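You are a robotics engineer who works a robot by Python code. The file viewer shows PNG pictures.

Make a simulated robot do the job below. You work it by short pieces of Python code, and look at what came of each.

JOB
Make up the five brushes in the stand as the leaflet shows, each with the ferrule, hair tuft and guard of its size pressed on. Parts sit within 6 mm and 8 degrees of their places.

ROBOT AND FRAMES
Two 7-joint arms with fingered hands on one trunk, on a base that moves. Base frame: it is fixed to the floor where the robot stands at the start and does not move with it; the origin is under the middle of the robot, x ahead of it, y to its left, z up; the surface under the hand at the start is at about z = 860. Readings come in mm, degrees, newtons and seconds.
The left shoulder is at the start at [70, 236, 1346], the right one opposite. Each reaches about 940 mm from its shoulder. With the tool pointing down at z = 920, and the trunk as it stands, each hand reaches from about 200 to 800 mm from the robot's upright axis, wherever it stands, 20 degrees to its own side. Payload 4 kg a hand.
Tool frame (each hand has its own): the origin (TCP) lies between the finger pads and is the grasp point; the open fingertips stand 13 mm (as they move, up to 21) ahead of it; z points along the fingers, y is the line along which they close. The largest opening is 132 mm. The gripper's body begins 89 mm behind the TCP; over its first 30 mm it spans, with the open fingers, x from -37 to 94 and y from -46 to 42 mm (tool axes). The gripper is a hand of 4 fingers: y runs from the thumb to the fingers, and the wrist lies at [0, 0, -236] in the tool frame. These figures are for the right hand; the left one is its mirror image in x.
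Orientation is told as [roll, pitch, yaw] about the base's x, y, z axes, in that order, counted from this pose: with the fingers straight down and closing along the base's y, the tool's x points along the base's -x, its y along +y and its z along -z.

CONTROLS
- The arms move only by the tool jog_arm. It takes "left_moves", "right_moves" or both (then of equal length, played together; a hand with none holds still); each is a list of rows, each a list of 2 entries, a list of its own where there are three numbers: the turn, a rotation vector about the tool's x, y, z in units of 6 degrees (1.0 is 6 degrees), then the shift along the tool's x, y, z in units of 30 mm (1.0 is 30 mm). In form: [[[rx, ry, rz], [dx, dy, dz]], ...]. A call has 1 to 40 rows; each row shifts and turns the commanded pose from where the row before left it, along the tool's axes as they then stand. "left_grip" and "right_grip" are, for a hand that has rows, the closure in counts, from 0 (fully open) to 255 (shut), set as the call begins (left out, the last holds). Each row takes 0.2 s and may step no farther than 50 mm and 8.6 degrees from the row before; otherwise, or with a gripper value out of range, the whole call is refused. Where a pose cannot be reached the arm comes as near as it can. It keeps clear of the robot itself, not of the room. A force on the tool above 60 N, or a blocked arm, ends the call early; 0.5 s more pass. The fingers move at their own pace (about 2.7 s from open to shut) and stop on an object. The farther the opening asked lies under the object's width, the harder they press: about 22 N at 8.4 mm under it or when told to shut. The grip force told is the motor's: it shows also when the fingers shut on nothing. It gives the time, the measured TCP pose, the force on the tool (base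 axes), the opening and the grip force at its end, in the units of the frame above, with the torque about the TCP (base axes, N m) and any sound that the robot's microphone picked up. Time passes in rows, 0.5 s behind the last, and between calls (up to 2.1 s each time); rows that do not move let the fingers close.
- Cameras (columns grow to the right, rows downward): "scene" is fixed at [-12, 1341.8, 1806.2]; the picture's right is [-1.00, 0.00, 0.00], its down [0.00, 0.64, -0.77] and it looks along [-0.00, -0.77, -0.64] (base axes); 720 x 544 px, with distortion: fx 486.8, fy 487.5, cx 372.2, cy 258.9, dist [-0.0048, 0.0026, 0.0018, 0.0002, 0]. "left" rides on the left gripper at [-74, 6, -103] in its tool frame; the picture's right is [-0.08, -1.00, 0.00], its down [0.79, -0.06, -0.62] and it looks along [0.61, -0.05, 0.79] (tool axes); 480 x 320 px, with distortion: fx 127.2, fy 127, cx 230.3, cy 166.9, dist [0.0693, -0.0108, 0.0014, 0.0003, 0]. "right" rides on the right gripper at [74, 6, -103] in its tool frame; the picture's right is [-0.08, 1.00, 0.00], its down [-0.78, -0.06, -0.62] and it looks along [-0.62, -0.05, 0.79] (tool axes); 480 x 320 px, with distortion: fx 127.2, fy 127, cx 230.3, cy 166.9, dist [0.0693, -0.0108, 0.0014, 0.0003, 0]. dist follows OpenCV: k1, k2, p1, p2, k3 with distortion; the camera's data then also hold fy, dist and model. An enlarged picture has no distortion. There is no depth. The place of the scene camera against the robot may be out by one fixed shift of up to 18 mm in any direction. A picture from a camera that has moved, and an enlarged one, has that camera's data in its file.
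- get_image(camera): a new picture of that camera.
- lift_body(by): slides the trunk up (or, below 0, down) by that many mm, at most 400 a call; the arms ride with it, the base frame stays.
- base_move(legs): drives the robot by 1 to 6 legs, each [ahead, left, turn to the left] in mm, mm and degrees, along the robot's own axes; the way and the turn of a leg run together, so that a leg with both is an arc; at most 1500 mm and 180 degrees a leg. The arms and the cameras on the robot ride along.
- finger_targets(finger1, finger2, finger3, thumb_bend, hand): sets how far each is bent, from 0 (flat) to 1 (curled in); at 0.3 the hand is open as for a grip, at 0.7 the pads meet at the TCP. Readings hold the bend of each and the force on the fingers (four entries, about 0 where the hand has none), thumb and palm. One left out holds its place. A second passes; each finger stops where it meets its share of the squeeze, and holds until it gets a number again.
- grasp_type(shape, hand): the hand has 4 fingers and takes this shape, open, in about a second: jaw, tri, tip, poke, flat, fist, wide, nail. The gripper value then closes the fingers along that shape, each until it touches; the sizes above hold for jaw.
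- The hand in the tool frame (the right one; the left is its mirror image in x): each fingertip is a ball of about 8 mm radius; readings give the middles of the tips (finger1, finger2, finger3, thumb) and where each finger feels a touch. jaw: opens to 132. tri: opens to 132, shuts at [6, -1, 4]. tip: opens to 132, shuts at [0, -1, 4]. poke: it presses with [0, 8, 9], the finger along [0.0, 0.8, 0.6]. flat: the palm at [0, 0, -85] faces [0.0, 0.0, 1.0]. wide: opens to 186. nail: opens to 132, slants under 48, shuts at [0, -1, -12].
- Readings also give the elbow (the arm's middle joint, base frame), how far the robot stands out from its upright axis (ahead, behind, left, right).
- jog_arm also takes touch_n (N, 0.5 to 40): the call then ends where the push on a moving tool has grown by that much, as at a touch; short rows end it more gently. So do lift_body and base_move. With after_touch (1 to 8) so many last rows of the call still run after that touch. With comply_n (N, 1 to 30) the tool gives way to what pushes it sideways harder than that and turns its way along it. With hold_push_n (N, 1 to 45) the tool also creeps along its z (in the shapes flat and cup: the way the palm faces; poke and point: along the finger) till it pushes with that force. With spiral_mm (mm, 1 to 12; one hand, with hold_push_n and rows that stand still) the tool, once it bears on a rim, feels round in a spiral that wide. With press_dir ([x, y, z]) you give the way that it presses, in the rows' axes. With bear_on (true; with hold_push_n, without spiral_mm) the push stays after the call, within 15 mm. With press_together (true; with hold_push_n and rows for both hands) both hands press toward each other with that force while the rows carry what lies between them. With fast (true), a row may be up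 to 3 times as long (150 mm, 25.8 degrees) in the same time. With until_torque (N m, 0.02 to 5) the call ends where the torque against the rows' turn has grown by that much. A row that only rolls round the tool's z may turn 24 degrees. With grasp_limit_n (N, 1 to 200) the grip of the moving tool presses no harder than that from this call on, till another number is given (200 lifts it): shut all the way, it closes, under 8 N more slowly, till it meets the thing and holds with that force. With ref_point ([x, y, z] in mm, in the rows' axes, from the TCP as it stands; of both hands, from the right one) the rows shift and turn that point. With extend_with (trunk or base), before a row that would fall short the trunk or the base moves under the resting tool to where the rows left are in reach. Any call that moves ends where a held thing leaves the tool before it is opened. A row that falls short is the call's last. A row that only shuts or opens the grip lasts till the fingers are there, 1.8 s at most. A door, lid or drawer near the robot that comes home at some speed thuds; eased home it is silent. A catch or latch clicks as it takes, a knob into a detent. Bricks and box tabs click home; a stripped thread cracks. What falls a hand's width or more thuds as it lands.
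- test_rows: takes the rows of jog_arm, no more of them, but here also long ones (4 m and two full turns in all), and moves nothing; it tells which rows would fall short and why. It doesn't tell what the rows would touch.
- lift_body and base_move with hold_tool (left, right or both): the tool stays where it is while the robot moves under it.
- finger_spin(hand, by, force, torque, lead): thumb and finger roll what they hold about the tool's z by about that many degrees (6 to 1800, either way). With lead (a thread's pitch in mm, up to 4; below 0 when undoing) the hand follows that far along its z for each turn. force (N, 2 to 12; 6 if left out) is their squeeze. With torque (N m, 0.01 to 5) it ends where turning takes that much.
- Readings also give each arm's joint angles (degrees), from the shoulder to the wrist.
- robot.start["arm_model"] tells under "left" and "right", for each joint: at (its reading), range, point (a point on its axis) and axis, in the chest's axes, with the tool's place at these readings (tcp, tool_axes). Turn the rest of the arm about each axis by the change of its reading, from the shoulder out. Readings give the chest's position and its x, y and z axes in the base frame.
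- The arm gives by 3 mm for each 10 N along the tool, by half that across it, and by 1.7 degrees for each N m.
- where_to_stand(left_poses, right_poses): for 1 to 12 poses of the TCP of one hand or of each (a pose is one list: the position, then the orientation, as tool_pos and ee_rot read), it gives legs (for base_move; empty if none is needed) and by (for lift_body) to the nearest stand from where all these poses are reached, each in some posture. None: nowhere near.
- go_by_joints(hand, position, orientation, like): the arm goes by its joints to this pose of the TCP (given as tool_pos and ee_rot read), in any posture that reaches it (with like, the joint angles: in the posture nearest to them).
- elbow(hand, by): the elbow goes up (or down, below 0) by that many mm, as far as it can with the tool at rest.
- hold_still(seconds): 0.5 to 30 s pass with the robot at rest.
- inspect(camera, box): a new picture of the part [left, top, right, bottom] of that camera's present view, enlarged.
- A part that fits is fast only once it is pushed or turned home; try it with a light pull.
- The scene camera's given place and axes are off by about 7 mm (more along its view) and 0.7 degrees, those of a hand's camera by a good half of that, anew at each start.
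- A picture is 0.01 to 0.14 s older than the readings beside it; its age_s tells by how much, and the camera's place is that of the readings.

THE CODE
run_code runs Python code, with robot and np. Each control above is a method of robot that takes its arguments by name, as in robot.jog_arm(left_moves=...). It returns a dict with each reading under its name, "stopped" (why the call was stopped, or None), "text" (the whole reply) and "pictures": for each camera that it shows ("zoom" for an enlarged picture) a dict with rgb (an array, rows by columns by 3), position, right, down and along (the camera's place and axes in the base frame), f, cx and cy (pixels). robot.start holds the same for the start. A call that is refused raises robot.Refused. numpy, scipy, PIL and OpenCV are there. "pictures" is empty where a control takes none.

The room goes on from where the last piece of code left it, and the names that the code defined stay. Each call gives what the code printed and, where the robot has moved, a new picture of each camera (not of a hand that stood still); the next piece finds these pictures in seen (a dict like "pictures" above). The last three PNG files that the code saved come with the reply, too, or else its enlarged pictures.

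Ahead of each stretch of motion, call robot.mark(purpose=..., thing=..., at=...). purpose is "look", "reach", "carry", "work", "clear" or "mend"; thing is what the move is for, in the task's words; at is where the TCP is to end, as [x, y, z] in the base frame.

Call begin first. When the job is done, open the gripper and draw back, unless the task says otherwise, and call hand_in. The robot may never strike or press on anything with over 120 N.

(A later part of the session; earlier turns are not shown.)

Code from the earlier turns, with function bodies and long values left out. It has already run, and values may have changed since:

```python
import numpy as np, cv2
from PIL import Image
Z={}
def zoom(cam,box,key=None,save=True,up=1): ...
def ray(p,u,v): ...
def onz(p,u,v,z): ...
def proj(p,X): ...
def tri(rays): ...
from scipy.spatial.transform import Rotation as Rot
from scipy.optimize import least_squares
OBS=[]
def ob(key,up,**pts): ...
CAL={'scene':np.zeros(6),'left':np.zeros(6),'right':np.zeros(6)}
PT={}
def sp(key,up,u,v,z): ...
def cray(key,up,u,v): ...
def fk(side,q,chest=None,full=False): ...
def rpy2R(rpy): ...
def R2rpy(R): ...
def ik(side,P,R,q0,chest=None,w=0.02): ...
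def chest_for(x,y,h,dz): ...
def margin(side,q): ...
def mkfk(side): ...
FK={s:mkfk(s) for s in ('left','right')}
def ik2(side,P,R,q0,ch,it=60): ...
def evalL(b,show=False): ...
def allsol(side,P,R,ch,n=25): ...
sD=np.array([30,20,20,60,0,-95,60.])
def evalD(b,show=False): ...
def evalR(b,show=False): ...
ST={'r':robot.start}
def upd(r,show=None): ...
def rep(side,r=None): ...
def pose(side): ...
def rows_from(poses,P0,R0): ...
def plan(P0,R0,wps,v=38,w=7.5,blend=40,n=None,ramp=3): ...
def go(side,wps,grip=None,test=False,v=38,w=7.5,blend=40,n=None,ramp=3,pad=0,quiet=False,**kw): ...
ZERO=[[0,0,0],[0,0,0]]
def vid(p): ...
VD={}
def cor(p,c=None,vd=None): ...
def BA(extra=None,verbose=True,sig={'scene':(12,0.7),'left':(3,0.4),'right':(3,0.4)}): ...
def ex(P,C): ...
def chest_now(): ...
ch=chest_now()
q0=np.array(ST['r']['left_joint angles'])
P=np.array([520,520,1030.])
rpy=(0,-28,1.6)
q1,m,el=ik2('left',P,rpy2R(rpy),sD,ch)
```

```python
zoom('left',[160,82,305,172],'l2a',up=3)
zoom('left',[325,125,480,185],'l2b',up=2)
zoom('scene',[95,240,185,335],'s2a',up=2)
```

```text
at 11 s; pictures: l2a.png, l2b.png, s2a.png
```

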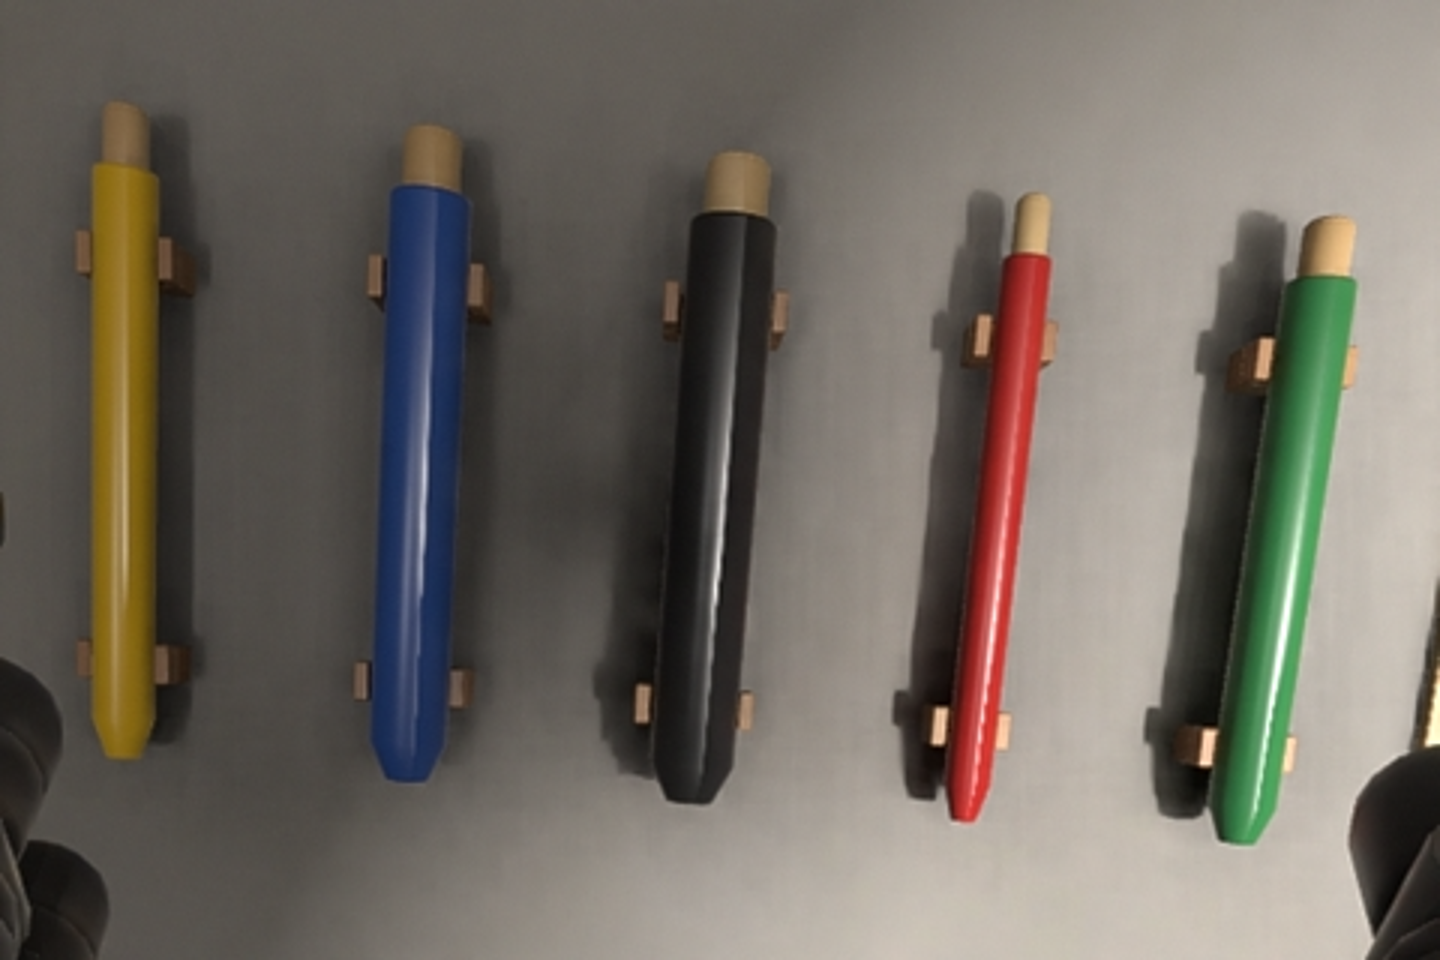

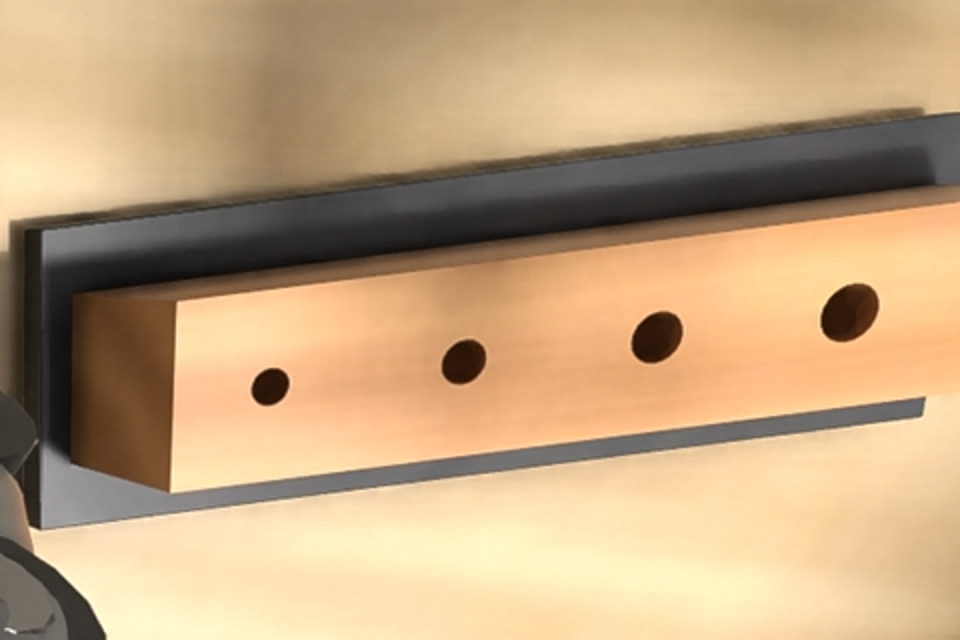

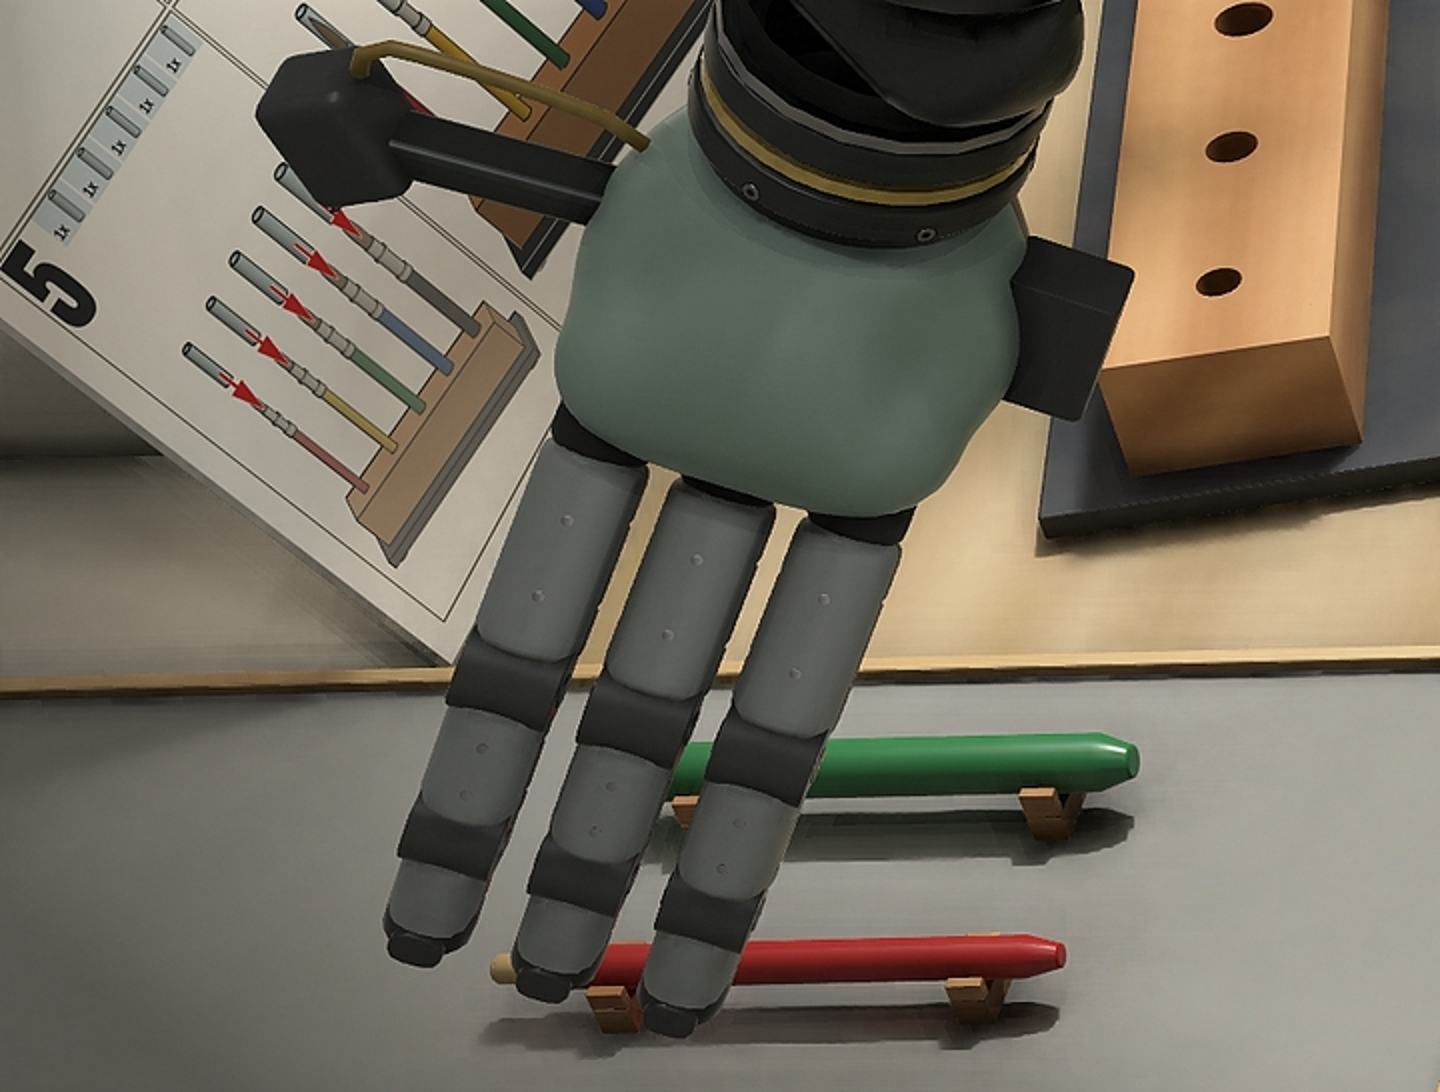

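```python
ob('l2a',3,By=(123,755),Bb=(408,776),Bk=(689,798),Br=(963,819),Bg=(1236,840),Sy=(126,174),Sb=(431,197),Sk=(734,224),Sr=(1028,261),Sg=(1322,285))
ob('l2b',2,H1=(270.5,386.5),H2=(464,361.5),H3=(657.5,337),H4=(850,312.5),Cb=(176,301),Ca=(170,493),Ce=(72,462),Cf=(42,529))
s=BA(ex)
def draw(key,pts=(),circ=(),lines=(),up=2,name=None):
    p=cor(Z[key]);im=cv2.resize(Z[key]['rgb'],None,fx=up,fy=up,interpolation=cv2.INTER_CUBIC)
    f=lambda X:((proj(p,X)+.5)*up-.5)
    for X in pts:
        u=f(X);cv2.drawMarker(im,tuple(int(round(a)) for a in u),(255,0,255),cv2.MARKER_CROSS,10,1)
    for L in lines:
        cv2.polylines(im,[np.round(f(np.array(L))*16).astype(np.int32)],False,(0,255,0),1,cv2.LINE_AA,4)
    for X,r in circ:
        d=X-p['position'];d/=np.linalg.norm(d);a=np.cross(d,[.3,.2,.9]);a/=np.linalg.norm(a);b=np.cross(d,a)
        t=np.linspace(0,2*np.pi,40)[:,None];cv2.polylines(im,[np.round(f(X+r*(np.cos(t)*a+np.sin(t)*b))*16).astype(np.int32)],False,(255,255,0),1,cv2.LINE_AA,4)
    Image.fromarray(im).save((name or key)+'.png')
def tips(side):
    P,R=pose(side);return [P+R@np.array(t) for t in ST['r'][side+'_fingertips']]
P,R=pose('left')
draw('s2a',circ=[(t,8) for t in tips('left')],lines=[[P+R@np.array(a) for a in [(37,15,-89),(37,15,-119),(60,15,-119),(60,15,-150),(0,15,-150)]]],pts=[P+R@np.array([-74,6,-103])])
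zoom('left',[90,105,210,185],'l2c',save=False);draw('l2c',circ=[(t,8) for t in tips('left')])
zoom('left',[265,140,355,200],'l2d',save=False);draw('l2d',circ=[(t,8) for t in tips('left')])
for y in (0,10,20):
    o,d=cray('s2a',2,1135,268);oo=R.T@(o-P);dd=R.T@d;print(y,oo+dd*(y-oo[1])/dd[1],end=' ')
    o,d=cray('s2a',2,1080,421);oo=R.T@(o-P);dd=R.T@d;print(oo+dd*(y-oo[1])/dd[1])
```

```text
{'scene': array([-4.09, -4.65,  0.72,  0.54,  0.6 ,  0.44]), 'left': array([-2.28,  1.74, -2.37,  0.09, -0.46, -0.08]), 'right': array([-1.32,  0.25,  0.5 ,  0.23, -0.14,  0.37])}
sd [4.06 3.41 4.44 0.09 0.16 0.17 2.08 1.75 1.8  0.19 0.11 0.14 2.07 1.94 1.84 0.19 0.13 0.14] [2.08 2.33 2.32]
max res {'l0a': 0.1, 'l0b': 0.5, 'l0c': 0.1, 'l1a': 0.4, 'l1b': 0.2, 'l2a': 0.3, 'l2b': 0.4, 'r0a': 0.2, 'r0b': 0.1, 'r0c': 0.2, 'r0d': 0.2, 'r0e': 0.1, 'r0f': 0.1, 'r1a': 0.4, 'r1b': 0.4, 'r1c': 0.3, 's0a': 0.3, 's0b': 0.2, 's0c': 0.3, 's0d': 0.3}
left [-0.76 -0.17 -0.56 -0.04 -0.    0.07]
left [-0.16  0.03 -0.15  0.01  0.02 -0.02]
left [ 0.76  0.27  0.54  0.04 -0.04 -0.06]
right [-0.17 -0.02  0.88 -0.04 -0.04  0.04]
right [ 0.08  0.04 -0.83  0.05  0.03 -0.02]
{'Bb': [502.9, 580.5, 884.1], 'Bg': [506.3, 400.8, 882.4], 'Bk': [504.0, 520.8, 884.6], 'Br': [505.0, 460.9, 880.7], 'By': [501.2, 640.8, 882.4], 'Ca': [488.3, 276.4, 906.6], 'Cb': [542.5, 288.8, 906.7], 'Cc': [549.7, 4.2, 906.7], 'Cd': [603.9, 16.7, 906.7], 'Ce': [488.5, 276.6, 871.9], 'Cf': [465.0, 280.8, 870.5], 'F1': [497.7, -367.2, 901.2], 'F2': [496.8, -307.5, 910.3], 'F3': [495.7, -247.9, 904.1], 'F4': [494.6, -188.1, 898.2], 'F5': [493.5, -128.5, 906.9], 'G1': [706.4, -362.6, 923.3], 'G2': [706.0, -303.5, 914.6], 'G3': [705.2, -243.9, 910.5], 'G4': [704.0, -184.3, 918.2], 'G5': [702.6, -124.4, 926.7], 'H1': [521.7, 255.4, 906.8], 'H2':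 [533.9, 200.9, 906.8], 'H3': [546.3, 146.4, 906.7], 'H4': [558.5, 91.8, 906.7], 'H5': [570.9, 37.2, 906.7], 'Sb': [617.6, 583.1, 884.2], 'Sg': [621.0, 403.1, 882.6], 'Sk': [618.8, 523.1, 885.0], 'Sr': [619.6, 462.9, 880.7], 'Sy': [616.0, 643.0, 882.4], 'T1': [597.3, -365.2, 904.2], 'T2': [595.7, -304.9, 917.3], 'T3': [595.3, -245.9, 908.3], 'T4': [594.3, -186.4, 920.2], 'T5': [593.1, -126.7, 912.3]}
0 [  52.64    0.   -139.31] [ 52.79  -0.   -96.44]
10 [  52.96   10.   -148.72] [  53.1    10.   -106.36]
20 [  53.27   20.   -158.13] [  53.42   20.   -116.28]
at 11 s; pictures: s2a.png, l2c.png, l2d.png
```

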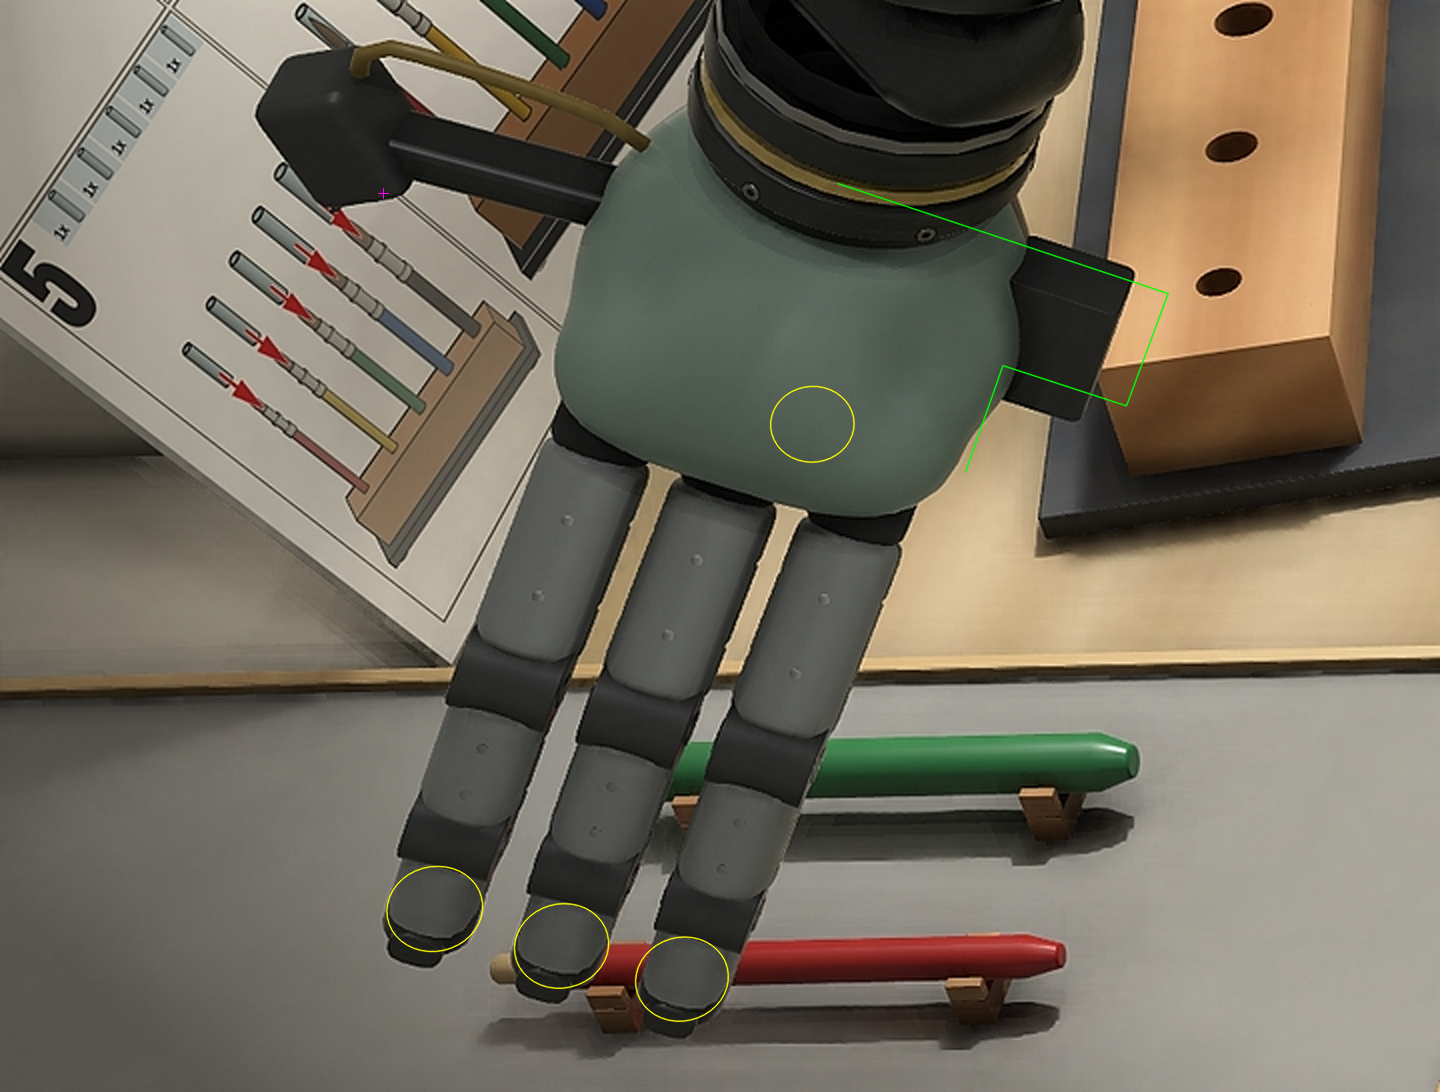

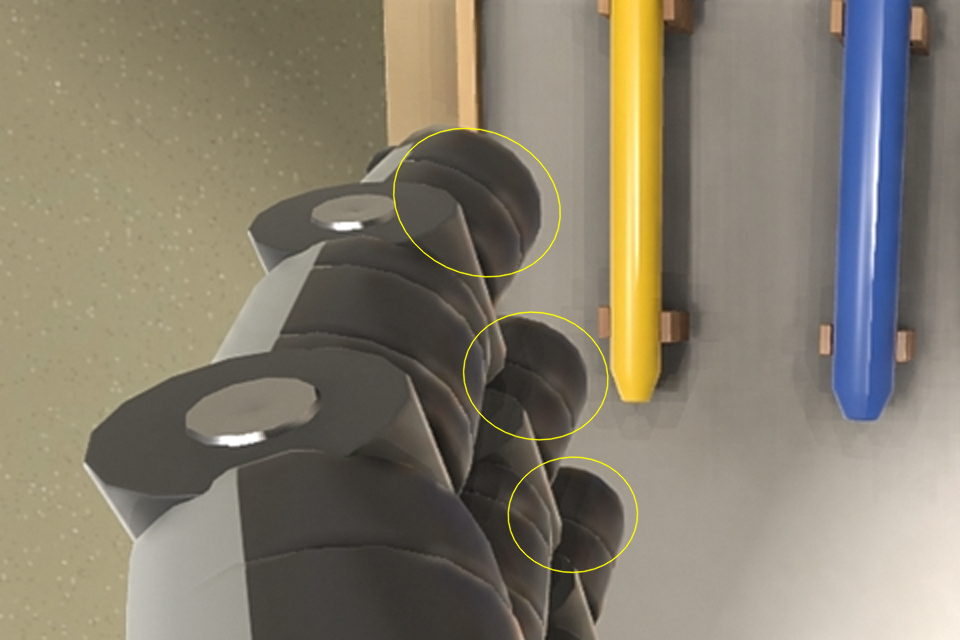

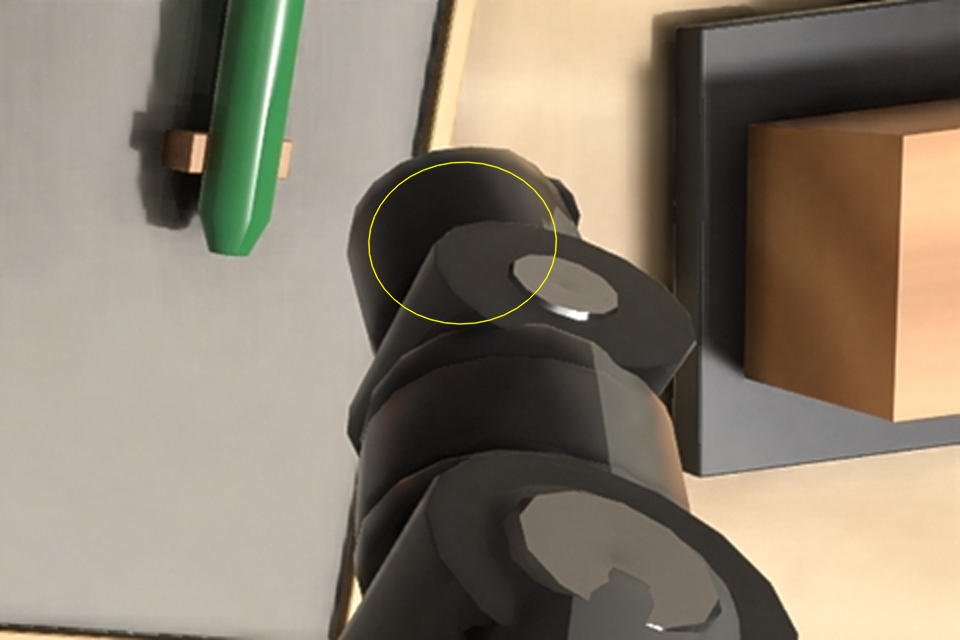

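```python
for c,pp in {'k':[(672,283),(671,322),(643,685),(642,722)],'r':[(984,316),(981,358),(940,707),(938,742)],'y':[(165,238),(165,278),(162,647),(162,682)]}.items():
    B,S=PT['B'+c],PT['S'+c];a=(S-B)/np.linalg.norm(S-B)
    print(c,[round(float((sp('l2a',3,u,v,B[2]-3)-B)@a),1) for u,v in pp],np.degrees(np.arctan2(a[1],a[0])),np.linalg.norm(S-B))
def hgrasp(c,along=62.5,dz=6):
    B,S=PT['B'+c],PT['S'+c];a=(S-B)/np.linalg.norm(S-B)
    return B+a*along+[0,0,dz]
RP=rpy2R((0,0,1.15))
G=hgrasp('k');print(G)
wps=[(G+[-3,0,45],(0,-5,1.15)),(G,RP)]
go('left',wps,test=True,n=13)
robot.mark(purpose='reach',thing='black handle',at=G.tolist())
r=go('left',wps,grip=175,n=13,blend=25)
zoom('left',[150,90,310,230],'l3a',up=2)
zoom('scene',[95,295,185,365],'s3a',up=1)
```

```text
k [103.6, 96.2, 23.1, 15.3] 1.182301075293666 114.82131913942177
r [103.9, 95.7, 23.5, 16.0] 1.0394270821198643 114.62896683450387
y [104.4, 96.9, 23.5, 16.1] 1.1092606971193661 114.83518936708782
[566.51 522.06 890.85]
13 rows: every row is in reach
left fingertips at the last pose, as now bent (base frame): [[587.0, 595.0, 885.0], [564.0, 595.0, 885.0], [541.0, 595.0, 885.0], [567.0, 445.0, 886.0]]
t=13.5 left pos [565.9, 522.6, 891.2] rot [-0.1, 0.2, 1.0] F [-0.1, -0.7, 0.0] T [0.02, 0.0, 0.01] gap 41.1 grip 0.0
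    q [34.5, 2.2, -0.8, 60.7, 24.8, -95.7, 49.9] elbow [233.1, 388.8, 1127.0] tips [[-23.0, 29.5, 6.2], [-0.3, 28.9, 6.2], [22.8, 29.5, 6.3], [0.0, -31.4, 3.7]] ff [0.1, 0.0, 0.0, 0.0, 0.0, 0.0]
at 14 s; pictures: scene, left, l3a.png, s3a.png
```

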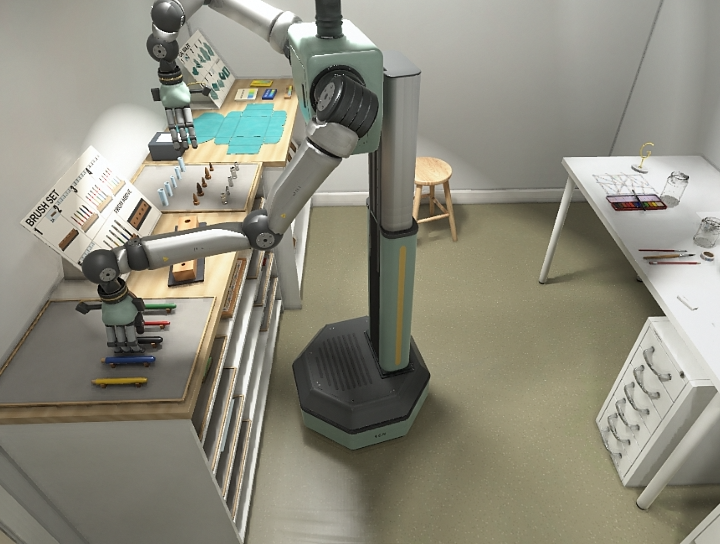

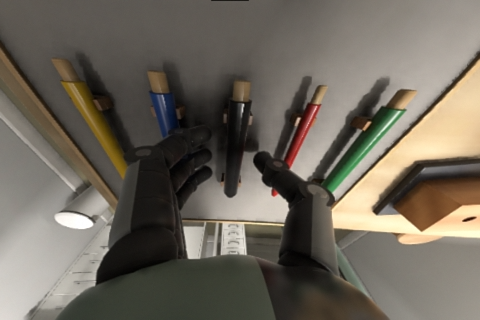

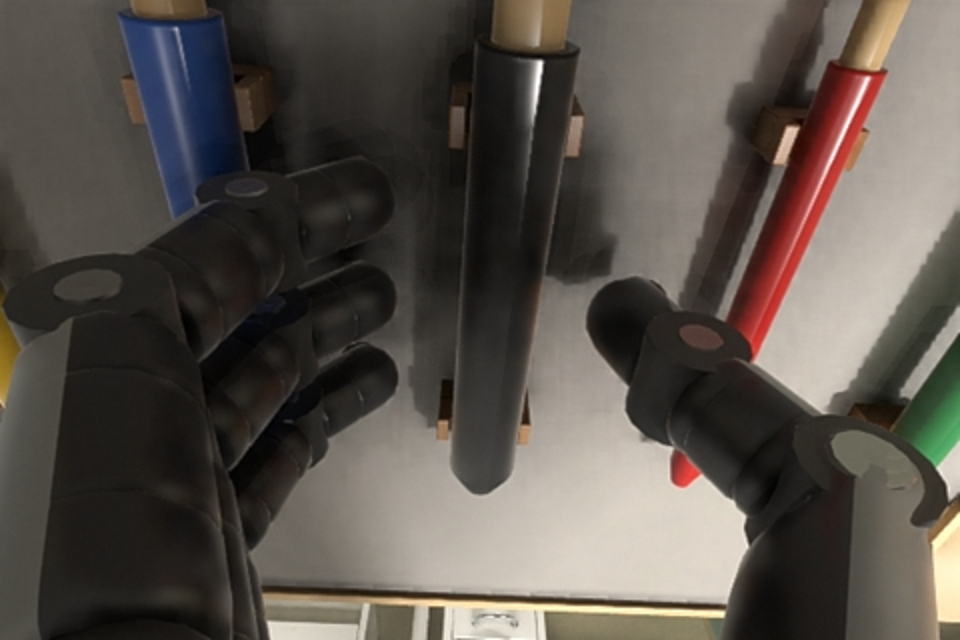

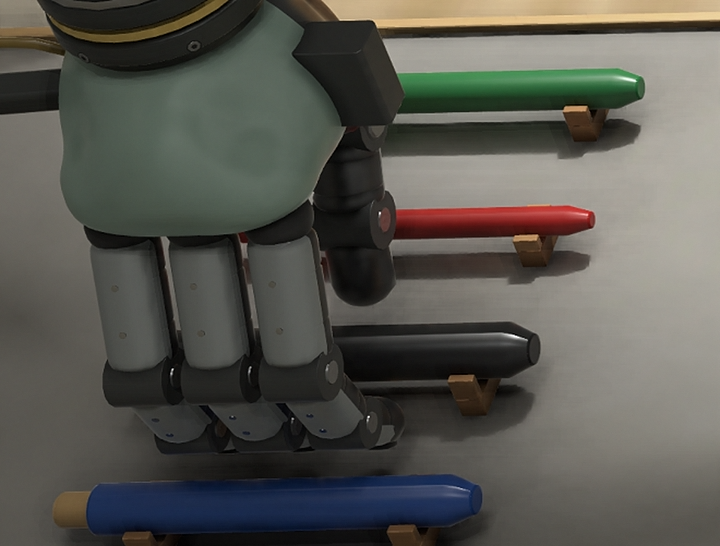

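```python
r=upd(robot.jog_arm(left_moves=[ZERO],left_grip=255),'left');print(r['text'])
zoom('left',[170,70,300,215],'l4a',up=2)
def hplace(i,yaw,zb,off=np.array([62.5,0,6.])):
    """TCP for butt centre over hole i at height zb; off = butt in tool frame"""
    R=rpy2R((0,-90,yaw));H=PT['H%d'%i].copy();H[2]=zb
    return H-R@off,R
Pp,Rp=hplace(5,-5,915);print(Pp)
wps=[(G+[0,0,45],(0,-3,1.15)),((520,400,1030),(0,-60,0)),(Pp+[-25,110,50],Rp),(Pp+[0,0,35],Rp),(Pp,Rp)]
go('left',wps,test=True)
```

```text
t=15.5 left pos [566.7, 522.7, 890.8] rot [-0.1, 0.1, 1.0] F [-0.1, -0.3, 0.2] T [-0.03, 0.01, 0.02] gap 13.5 grip 22.1
    q [34.5, 2.2, -0.7, 60.6, 24.7, -95.6, 49.9] elbow [233.1, 388.8, 1127.0] tips [[-22.6, 13.5, 4.9], [-0.5, 13.6, 4.5], [22.0, 13.0, 5.1], [0.4, -15.6, 3.2]] ff [6.2, 6.1, 6.2, 0.0, 18.8, 0.1]
t: 15.5
left_tool_pos: [566.7, 522.7, 890.8]
left_ee_rot: [-0.1, 0.1, 1.0]
left_contact_force: [-0.1, -0.3, 0.2]
left_mean force: [0.05, 0.14, 0.27]
left_ft_torque: [-0.03, 0.01, 0.02]
left_finger_gap: 13.5
left_finger_force: 22.1
left_shape: jaw
left_bend: [0.67, 0.67, 0.67, 0.65]
left_finger forces: [6.2, 6.1, 6.2, 0.0, 18.8, 0.1]
left_fingertips: [[-22.6, 13.5, 4.9], [-0.5, 13.6, 4.5], [22.0, 13.0, 5.1], [0.4, -15.6, 3.2]]
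left_touch: [[-23.1, 7.1, 6.6], [-0.2, 7.4, 5.9], [23.2, 7.5, 6.6], [-0.3, -10.3, 3.9]]
left_joint angles: [34.5, 2.2, -0.7, 60.6, 24.7, -95.6, 49.9]
left_elbow: [233.1, 388.8, 1127.0]
right_tool_pos: [504.4, 33.4, 1207.6]
right_ee_rot: [-0.1, 0.1, 15.8]
right_contact_force: [-0.2, 0.2, -0.6]
right_mean force: [0.12, 0.07, -0.1]
right_ft_torque: [0.01, -0.02, 0.01]
right_finger_gap: 132.0
right_finger_force: 0.2
right_shape: jaw
right_bend: [0.3, 0.3, 0.3, 0.3]
right_finger forces: [0.0, 0.1, 0.1, 0.0, 0.0, 0.0]
right_fingertips: [[22.7, 74.0, 4.9], [-0.5, 74.6, 4.9], [-23.4, 73.7, 5.3], [-0.6, -75.0, 4.2]]
right_joint angles: [119.8, 38.6, -103.4, 118.9, -83.8, 22.7, 78.8]
right_elbow: [449.4, -252.2, 1534.6]
left joints allow a turn about the tool's z of: [330.0, -190.0]
trunk travel left (down, up): [-875.0, 65.0]
robot x, y, heading: [20.0, 75.8, 16.0]
stands out: [750.0, 288.0, 345.0, 501.0]
chest position: [25.5, 73.6, 1395.8]
chest axes: [[0.9619, 0.2732, -0.0038], [-0.2732, 0.962, 0.0003], [0.0037, 0.0008, 1.0]]
[564.91  37.69 977.5 ]
21 rows: left hand would fall short: row 18 (row 18: the arm would meet the robot's body; short by 25.0 mm and 0.0 degrees; another posture of the arm reaches the last pose; with extend_with the robot looks for a place from which the rows are in reach)
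left fingertips at the last pose, as now bent (base frame): [[571.0, 48.0, 1000.0], [571.0, 48.0, 977.0], [571.0, 48.0, 954.0], [566.0, 20.0, 977.0]]
at 16 s; pictures: scene, left, l4a.png
```

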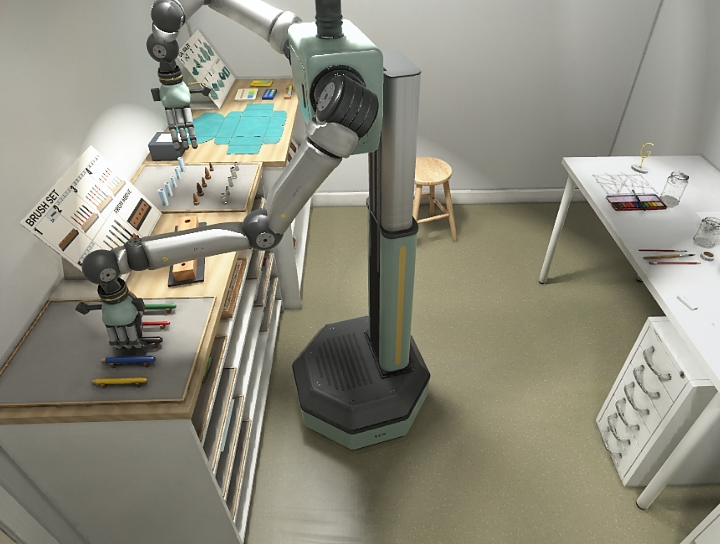

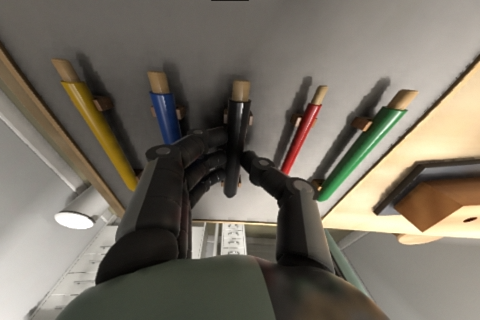

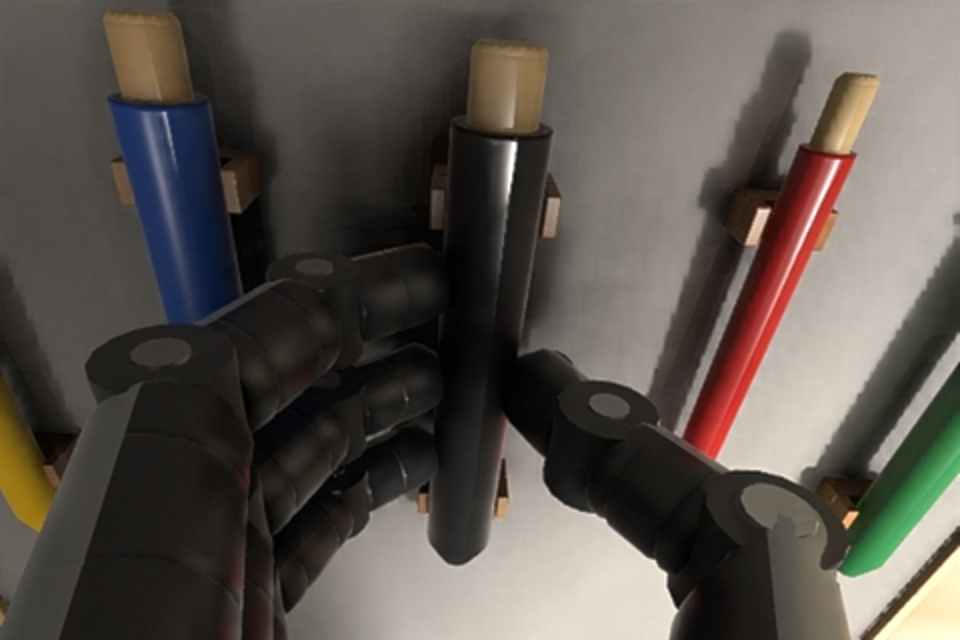

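```python
for yaw in (-12,-18,-25):
    Pp,Rp=hplace(5,yaw,915);Pd,_=hplace(5,yaw,876)
    wps=[(G+[0,0,45],(0,-3,1.15)),((540,400,1010),(0,-55,-5)),(Pp+[-15,110,35],Rp),(Pp+[0,0,25],Rp),(Pp,Rp),(Pd,Rp),(Pd-Rp[:,2]*45+[0,0,5],Rp)]
    print(yaw);go('left',wps,test=True)
```

```text
-12
22 rows: left hand would fall short: row 18 (row 18: the arm would meet the robot's body; short by 13.0 mm and 0.0 degrees; another posture of the arm reaches the last pose; with extend_with the robot looks for a place from which the rows are in reach)
left fingertips at the last pose, as now bent (base frame): [[528.0, 58.0, 966.0], [528.0, 58.0, 943.0], [529.0, 58.0, 920.0], [521.0, 30.0, 943.0]]
-18
22 rows: every row is in reach
left fingertips at the last pose, as now bent (base frame): [[531.0, 62.0, 966.0], [531.0, 62.0, 943.0], [531.0, 62.0, 920.0], [520.0, 35.0, 943.0]]
-25
22 rows: every row is in reach
left fingertips at the last pose, as now bent (base frame): [[534.0, 66.0, 966.0], [534.0, 66.0, 943.0], [534.0, 66.0, 920.0], [520.0, 41.0, 943.0]]
at 16 s; pictures: scene
```

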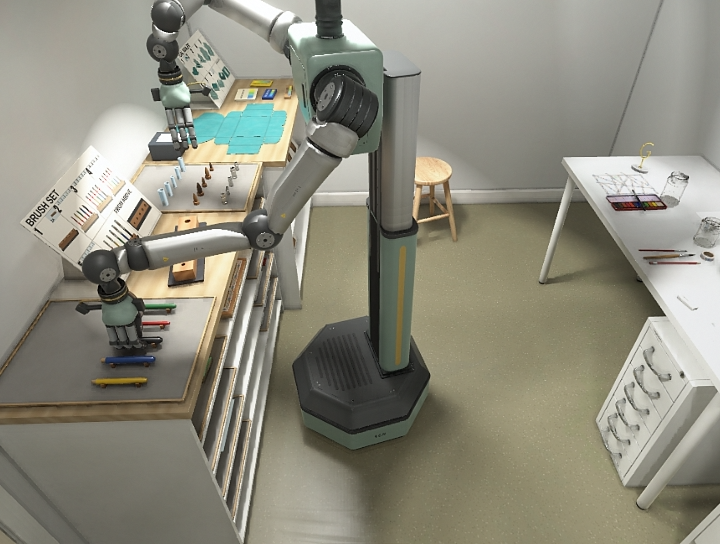

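```python
Pp,Rp=hplace(5,-20,914,np.array([62.5,-1.3,6.]))
wps=[(G+[0,0,50],(0,-3,1.15)),((545,400,1010),(0,-55,-6)),(Pp+[-15,110,35],Rp),(Pp+[0,0,25],Rp),(Pp,Rp)]
robot.mark(purpose='carry',thing='black handle',at=Pp.tolist())
r=go('left',wps,blend=[25,80,50,20]);print(Pp)
def zat(cam,X,half,key,up=2,save=True):
    """enlargement centred on base point X, half-width in mm"""
    raw=dict(robot.get_image(camera=cam)['pictures'][cam],cam=cam);p=cor(raw)
    u,v=proj(p,X);d=np.asarray(X)-p['position'];h=half*p['f']/np.linalg.norm(d)*(np.linalg.norm(d)/(d@p['along']))**(1 if cam=='scene' else 1.3)
    H,W=raw['rgb'].shape[:2];hv=h*H/W
    b=[max(0,u-h),max(0,v-hv),min(W,u+h),min(H,v+hv)]
    return zoom(cam,b,key,save=save,up=up)
zat('scene',PT['H5']+[0,0,50],110,'s5a',up=2)
zat('right',PT['H5']+[0,0,30],90,'r5a',up=2)
zoom('left',[170,70,300,225],'l5a',up=2)
```

```text
t=21.5 left pos [566.4, 38.5, 975.5] rot [141.3, -89.8, -161.2] F [0.0, 0.6, 0.0] T [0.03, 0.03, 0.0] gap 13.3 grip 22.2
    q [-7.6, -6.2, -37.9, 84.9, 1.4, 8.0, 80.5] elbow [19.2, 258.1, 1051.2] tips [[-22.3, 12.4, 4.7], [-0.1, 11.8, 4.8], [23.1, 12.1, 5.0], [0.4, -15.6, 3.2]] ff [6.6, 6.5, 6.5, 0.1, 20.1, 0.0]
[565.7   40.44 976.5 ]
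at 21 s; pictures: scene, left, s5a.png, r5a.png, l5a.png
```

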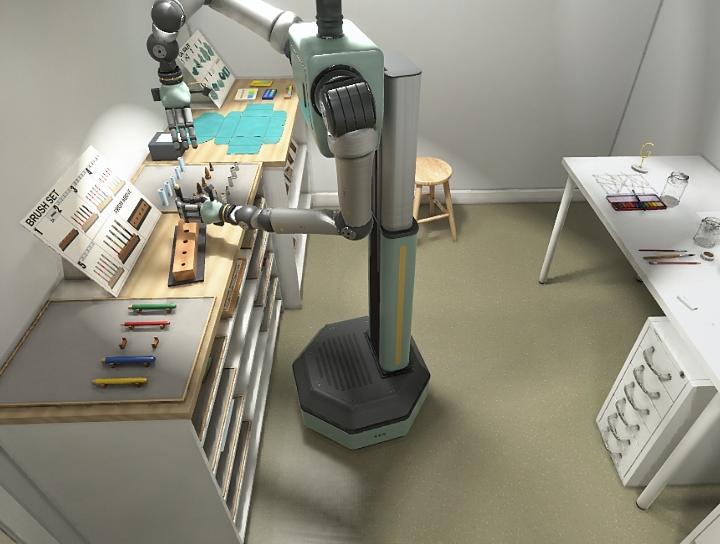

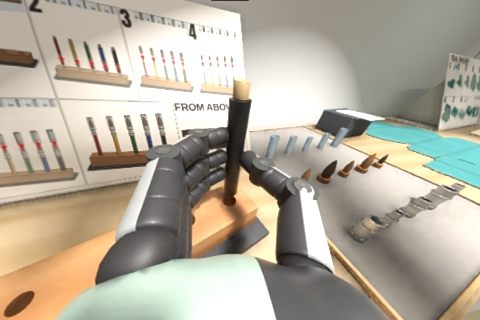

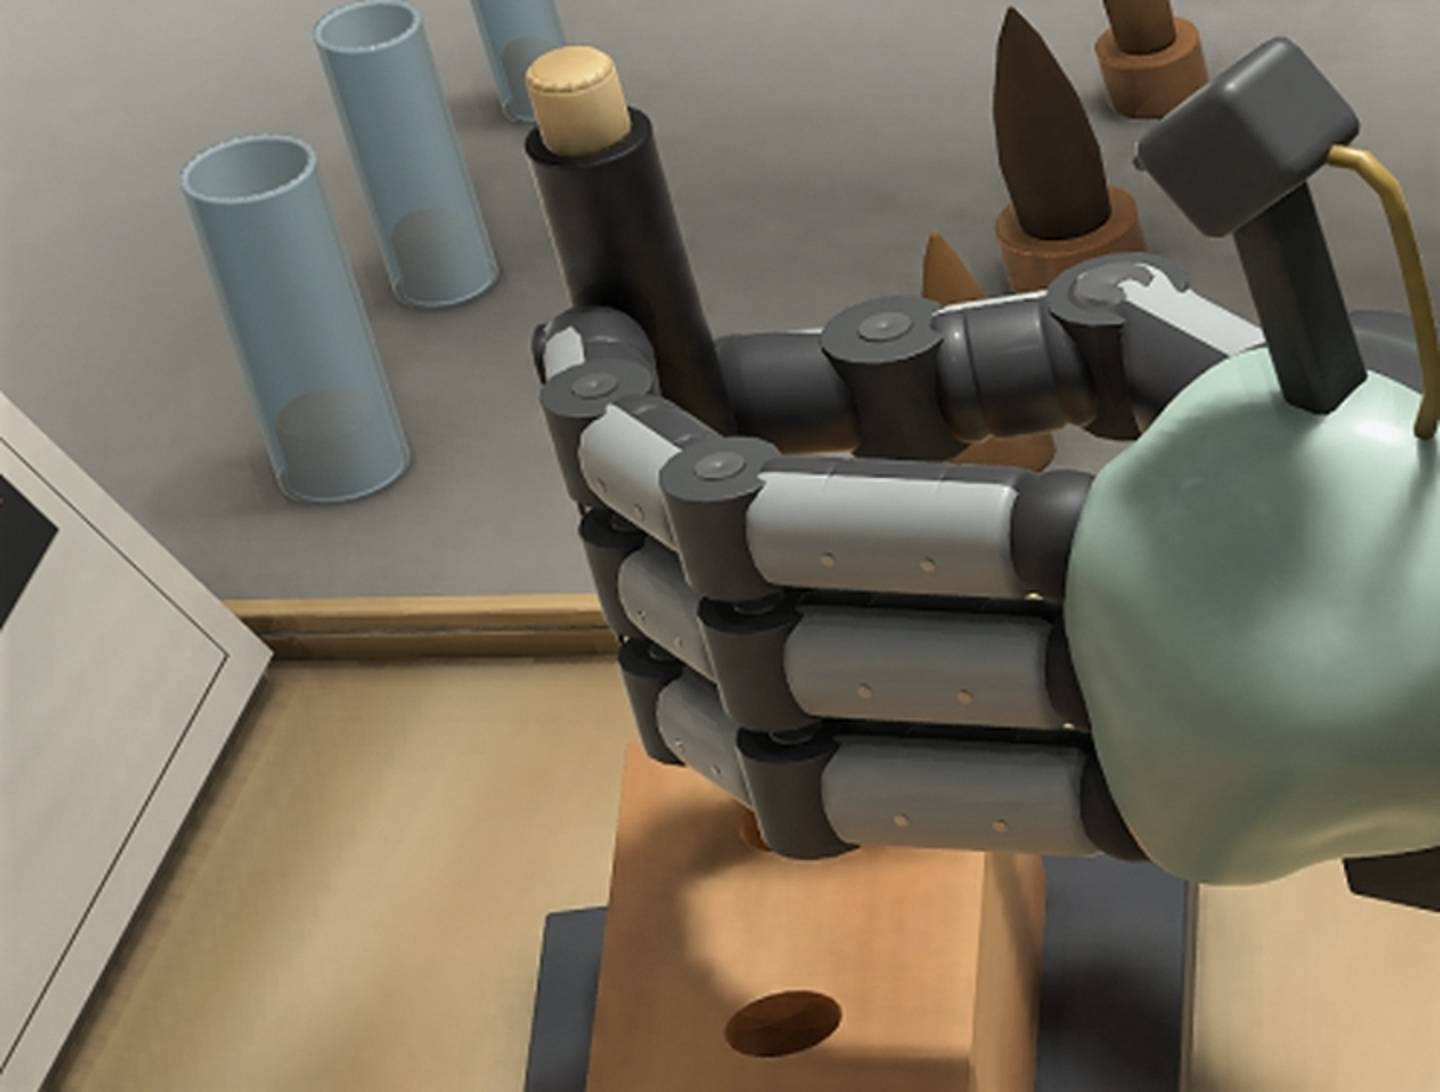

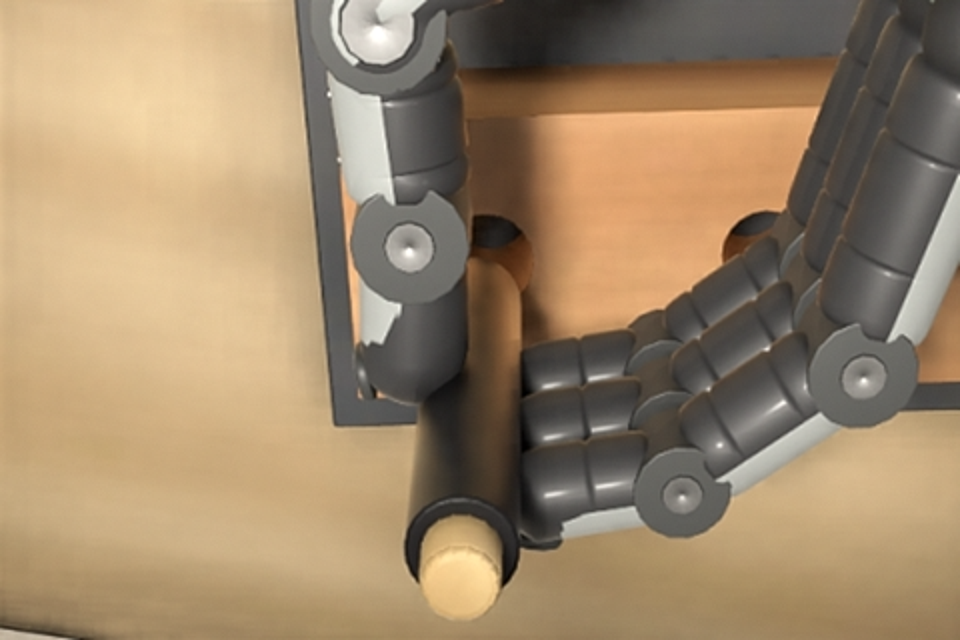

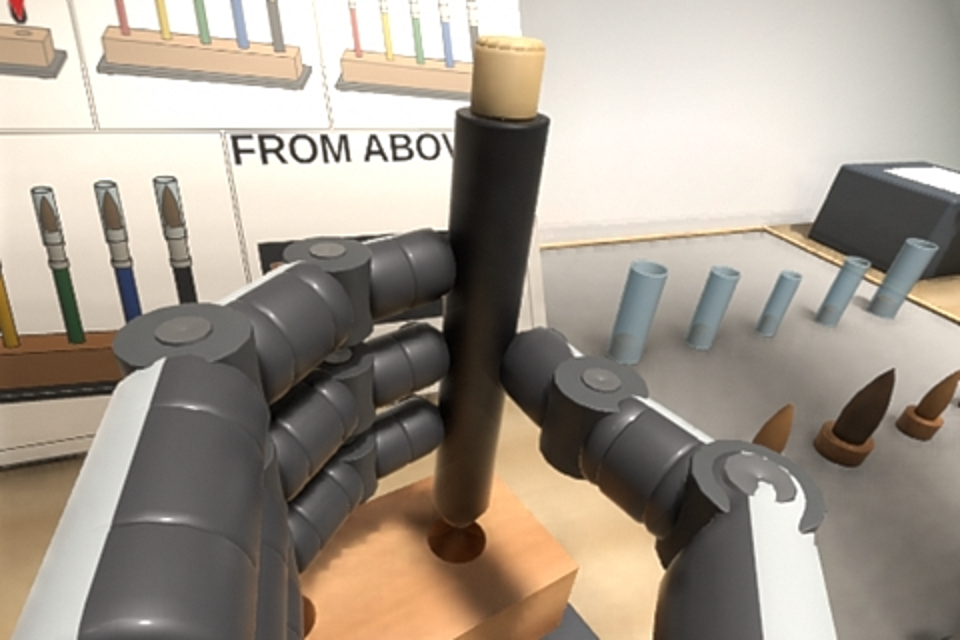

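```python
ob('l5a',2,H5=(457,541),Cc=(577,568),Cd=(496,476),G5=(648,269),G4=(725,273),G3=(792,276),G2=(858,262),G1=(922,244),T5=(794,403),T4=(894,368),Xk1=(509,43),Xk2=(503,115))
ob('s5a',2,Xk1=(569,68),Xk2=(588,137),H4=(783,1023))
ob('r5a',2,Xk1=(461,583),Xk2=(462,550))
s=BA(ex)
def fitaxis(obs,X0,z0,z1):
    """obs: [(key,up,u,v)] points on the projected axis -> axis points at z0,z1"""
    rs=[cray(*o) for o in obs]
    def f(x):
        A=np.array([x[0],x[1],z0]);B=np.array([x[2],x[3],z1]);a=(B-A)/np.linalg.norm(B-A)
        out=[]
        for o,d in rs:
            n=np.cross(a,d);out.append((A-o)@n/np.linalg.norm(n))
        return out+[(x[0]-x[2])*.02,(x[1]-x[3])*.02]
    s=least_squares(f,[X0[0],X0[1],X0[0],X0[1]]);x=s.x
    return np.array([x[0],x[1],z0]),np.array([x[2],x[3],z1]),np.round(s.fun[:-2],2)
A,B,e=fitaxis([('l5a',2,509,43),('l5a',2,503,115),('l5a',2,462.5,495),('s5a',2,569,68),('s5a',2,588,137),('s5a',2,624,270),('r5a',2,461,583),('r5a',2,462,550),('r5a',2,468,430)],PT['H5'],913,1028)
print(A,B,e,PT['H5'],PT['Xk1'],PT['Xk2'])
P,R=pose('left');print('in tool',R.T@(A-P),R.T@(B-P))
def ring(C,r,n=40):
    t=np.linspace(0,2*np.pi,n);return np.array(C)+r*np.stack([np.cos(t),np.sin(t),0*t],1)
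L=[ring(PT['H5'],9.45),ring(A,5),ring(A+(B-A)*.1,8.7),ring(B,8.7)]
draw('r5a',lines=L);draw('l5a',lines=L)
```

```text
{'scene': array([-2.77, -2.8 , -1.37,  0.59,  0.63,  0.39]), 'left': array([-3.36,  2.07, -0.58,  0.12, -0.36,  0.01]), 'right': array([-1.47, -0.5 ,  0.43,  0.31, -0.2 ,  0.33])}
sd [3.05 2.75 3.8  0.08 0.12 0.15 1.92 0.83 1.05 0.16 0.08 0.1  1.92 1.28 1.06 0.18 0.11 0.1 ] [0.94 2.06 1.01]
max res {'l0a': 0.1, 'l0b': 0.5, 'l0c': 0.1, 'l1a': 0.4, 'l1b': 0.2, 'l2a': 0.4, 'l2b': 0.4, 'l5a': 6.2, 'r0a': 0.2, 'r0b': 0.1, 'r0c': 0.2, 'r0d': 0.2, 'r0e': 0.1, 'r0f': 0.1, 'r1a': 0.5, 'r1b': 0.4, 'r1c': 0.3, 'r5a': 0.1, 's0a': 0.4, 's0b': 0.3, 's0c': 0.4, 's0d': 0.3, 's5a': 0.3}
left [-0.87 -0.37 -0.44 -0.05 -0.02  0.04]
left [ 0.07  0.13 -0.25  0.    0.01 -0.02]
left [-0.33 -0.18  0.09  0.05  0.04  0.09]
left [ 0.92  0.59  0.57  0.   -0.05 -0.12]
right [-0.19 -0.02  0.72 -0.04 -0.05  0.04]
right [-0.28  0.06 -0.   -0.   -0.02 -0.  ]
right [ 0.37 -0.08 -0.67  0.06  0.06 -0.01]
{'Bb': [501.8, 580.9, 882.0], 'Bg': [505.2, 401.0, 880.5], 'Bk': [503.0, 521.0, 882.5], 'Br': [504.0, 461.1, 878.7], 'By': [500.2, 641.3, 880.1], 'Ca': [487.2, 276.4, 905.0], 'Cb': [541.5, 288.9, 905.1], 'Cc': [548.9, 3.9, 905.2], 'Cd': [602.8, 15.8, 905.0], 'Ce': [487.3, 276.6, 870.3], 'Cf': [463.8, 280.8, 868.8], 'F1': [496.7, -368.3, 900.2], 'F2': [495.7, -308.4, 909.3], 'F3': [494.6, -248.7, 903.0], 'F4': [493.5, -188.8, 897.1], 'F5': [492.4, -129.1, 905.8], 'G1': [705.8, -363.7, 922.1], 'G2': [705.1, -304.3, 913.5], 'G3': [704.3, -244.8, 909.2], 'G4': [703.3, -184.9, 916.8], 'G5': [702.1, -124.9, 925.1], 'H1': [520.6, 255.4, 905.2], 'H2': [532.8, 200.8, 905.2], 'H3': [545.2, 146.1, 905.1], 'H4': [557.5, 91.4, 905.2], 'H5': [569.9, 36.8, 905.1], 'Sb': [616.8, 583.5, 881.9], 'Sg': [620.2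, 403.2, 880.6], 'Sk': [618.0, 523.5, 882.9], 'Sr': [618.8, 463.2, 878.6], 'Sy': [615.2, 643.5, 880.0], 'T1': [596.4, -366.2, 903.1], 'T2': [594.8, -305.8, 916.3], 'T3': [594.3, -246.7, 907.2], 'T4': [593.5, -187.0, 919.0], 'T5': [592.1, -127.3, 911.3], 'Xk1': [572.3, 36.1, 1039.1], 'Xk2': [572.5, 36.0, 1027.7]}
[573.25  35.43 913.  ] [ 572.54   36.04 1028.  ] [ 0.04  0.31  0.15  0.08 -0.03 -0.33 -0.07 -0.03 -0.25] [569.94  36.84 905.14] [ 572.29   36.14 1039.07] [ 572.48   36.01 1027.67]
in tool [62.52 -0.69  7.31] [-52.48  -0.11   6.76]
at 21 s; pictures: r5a.png, l5a.png
```

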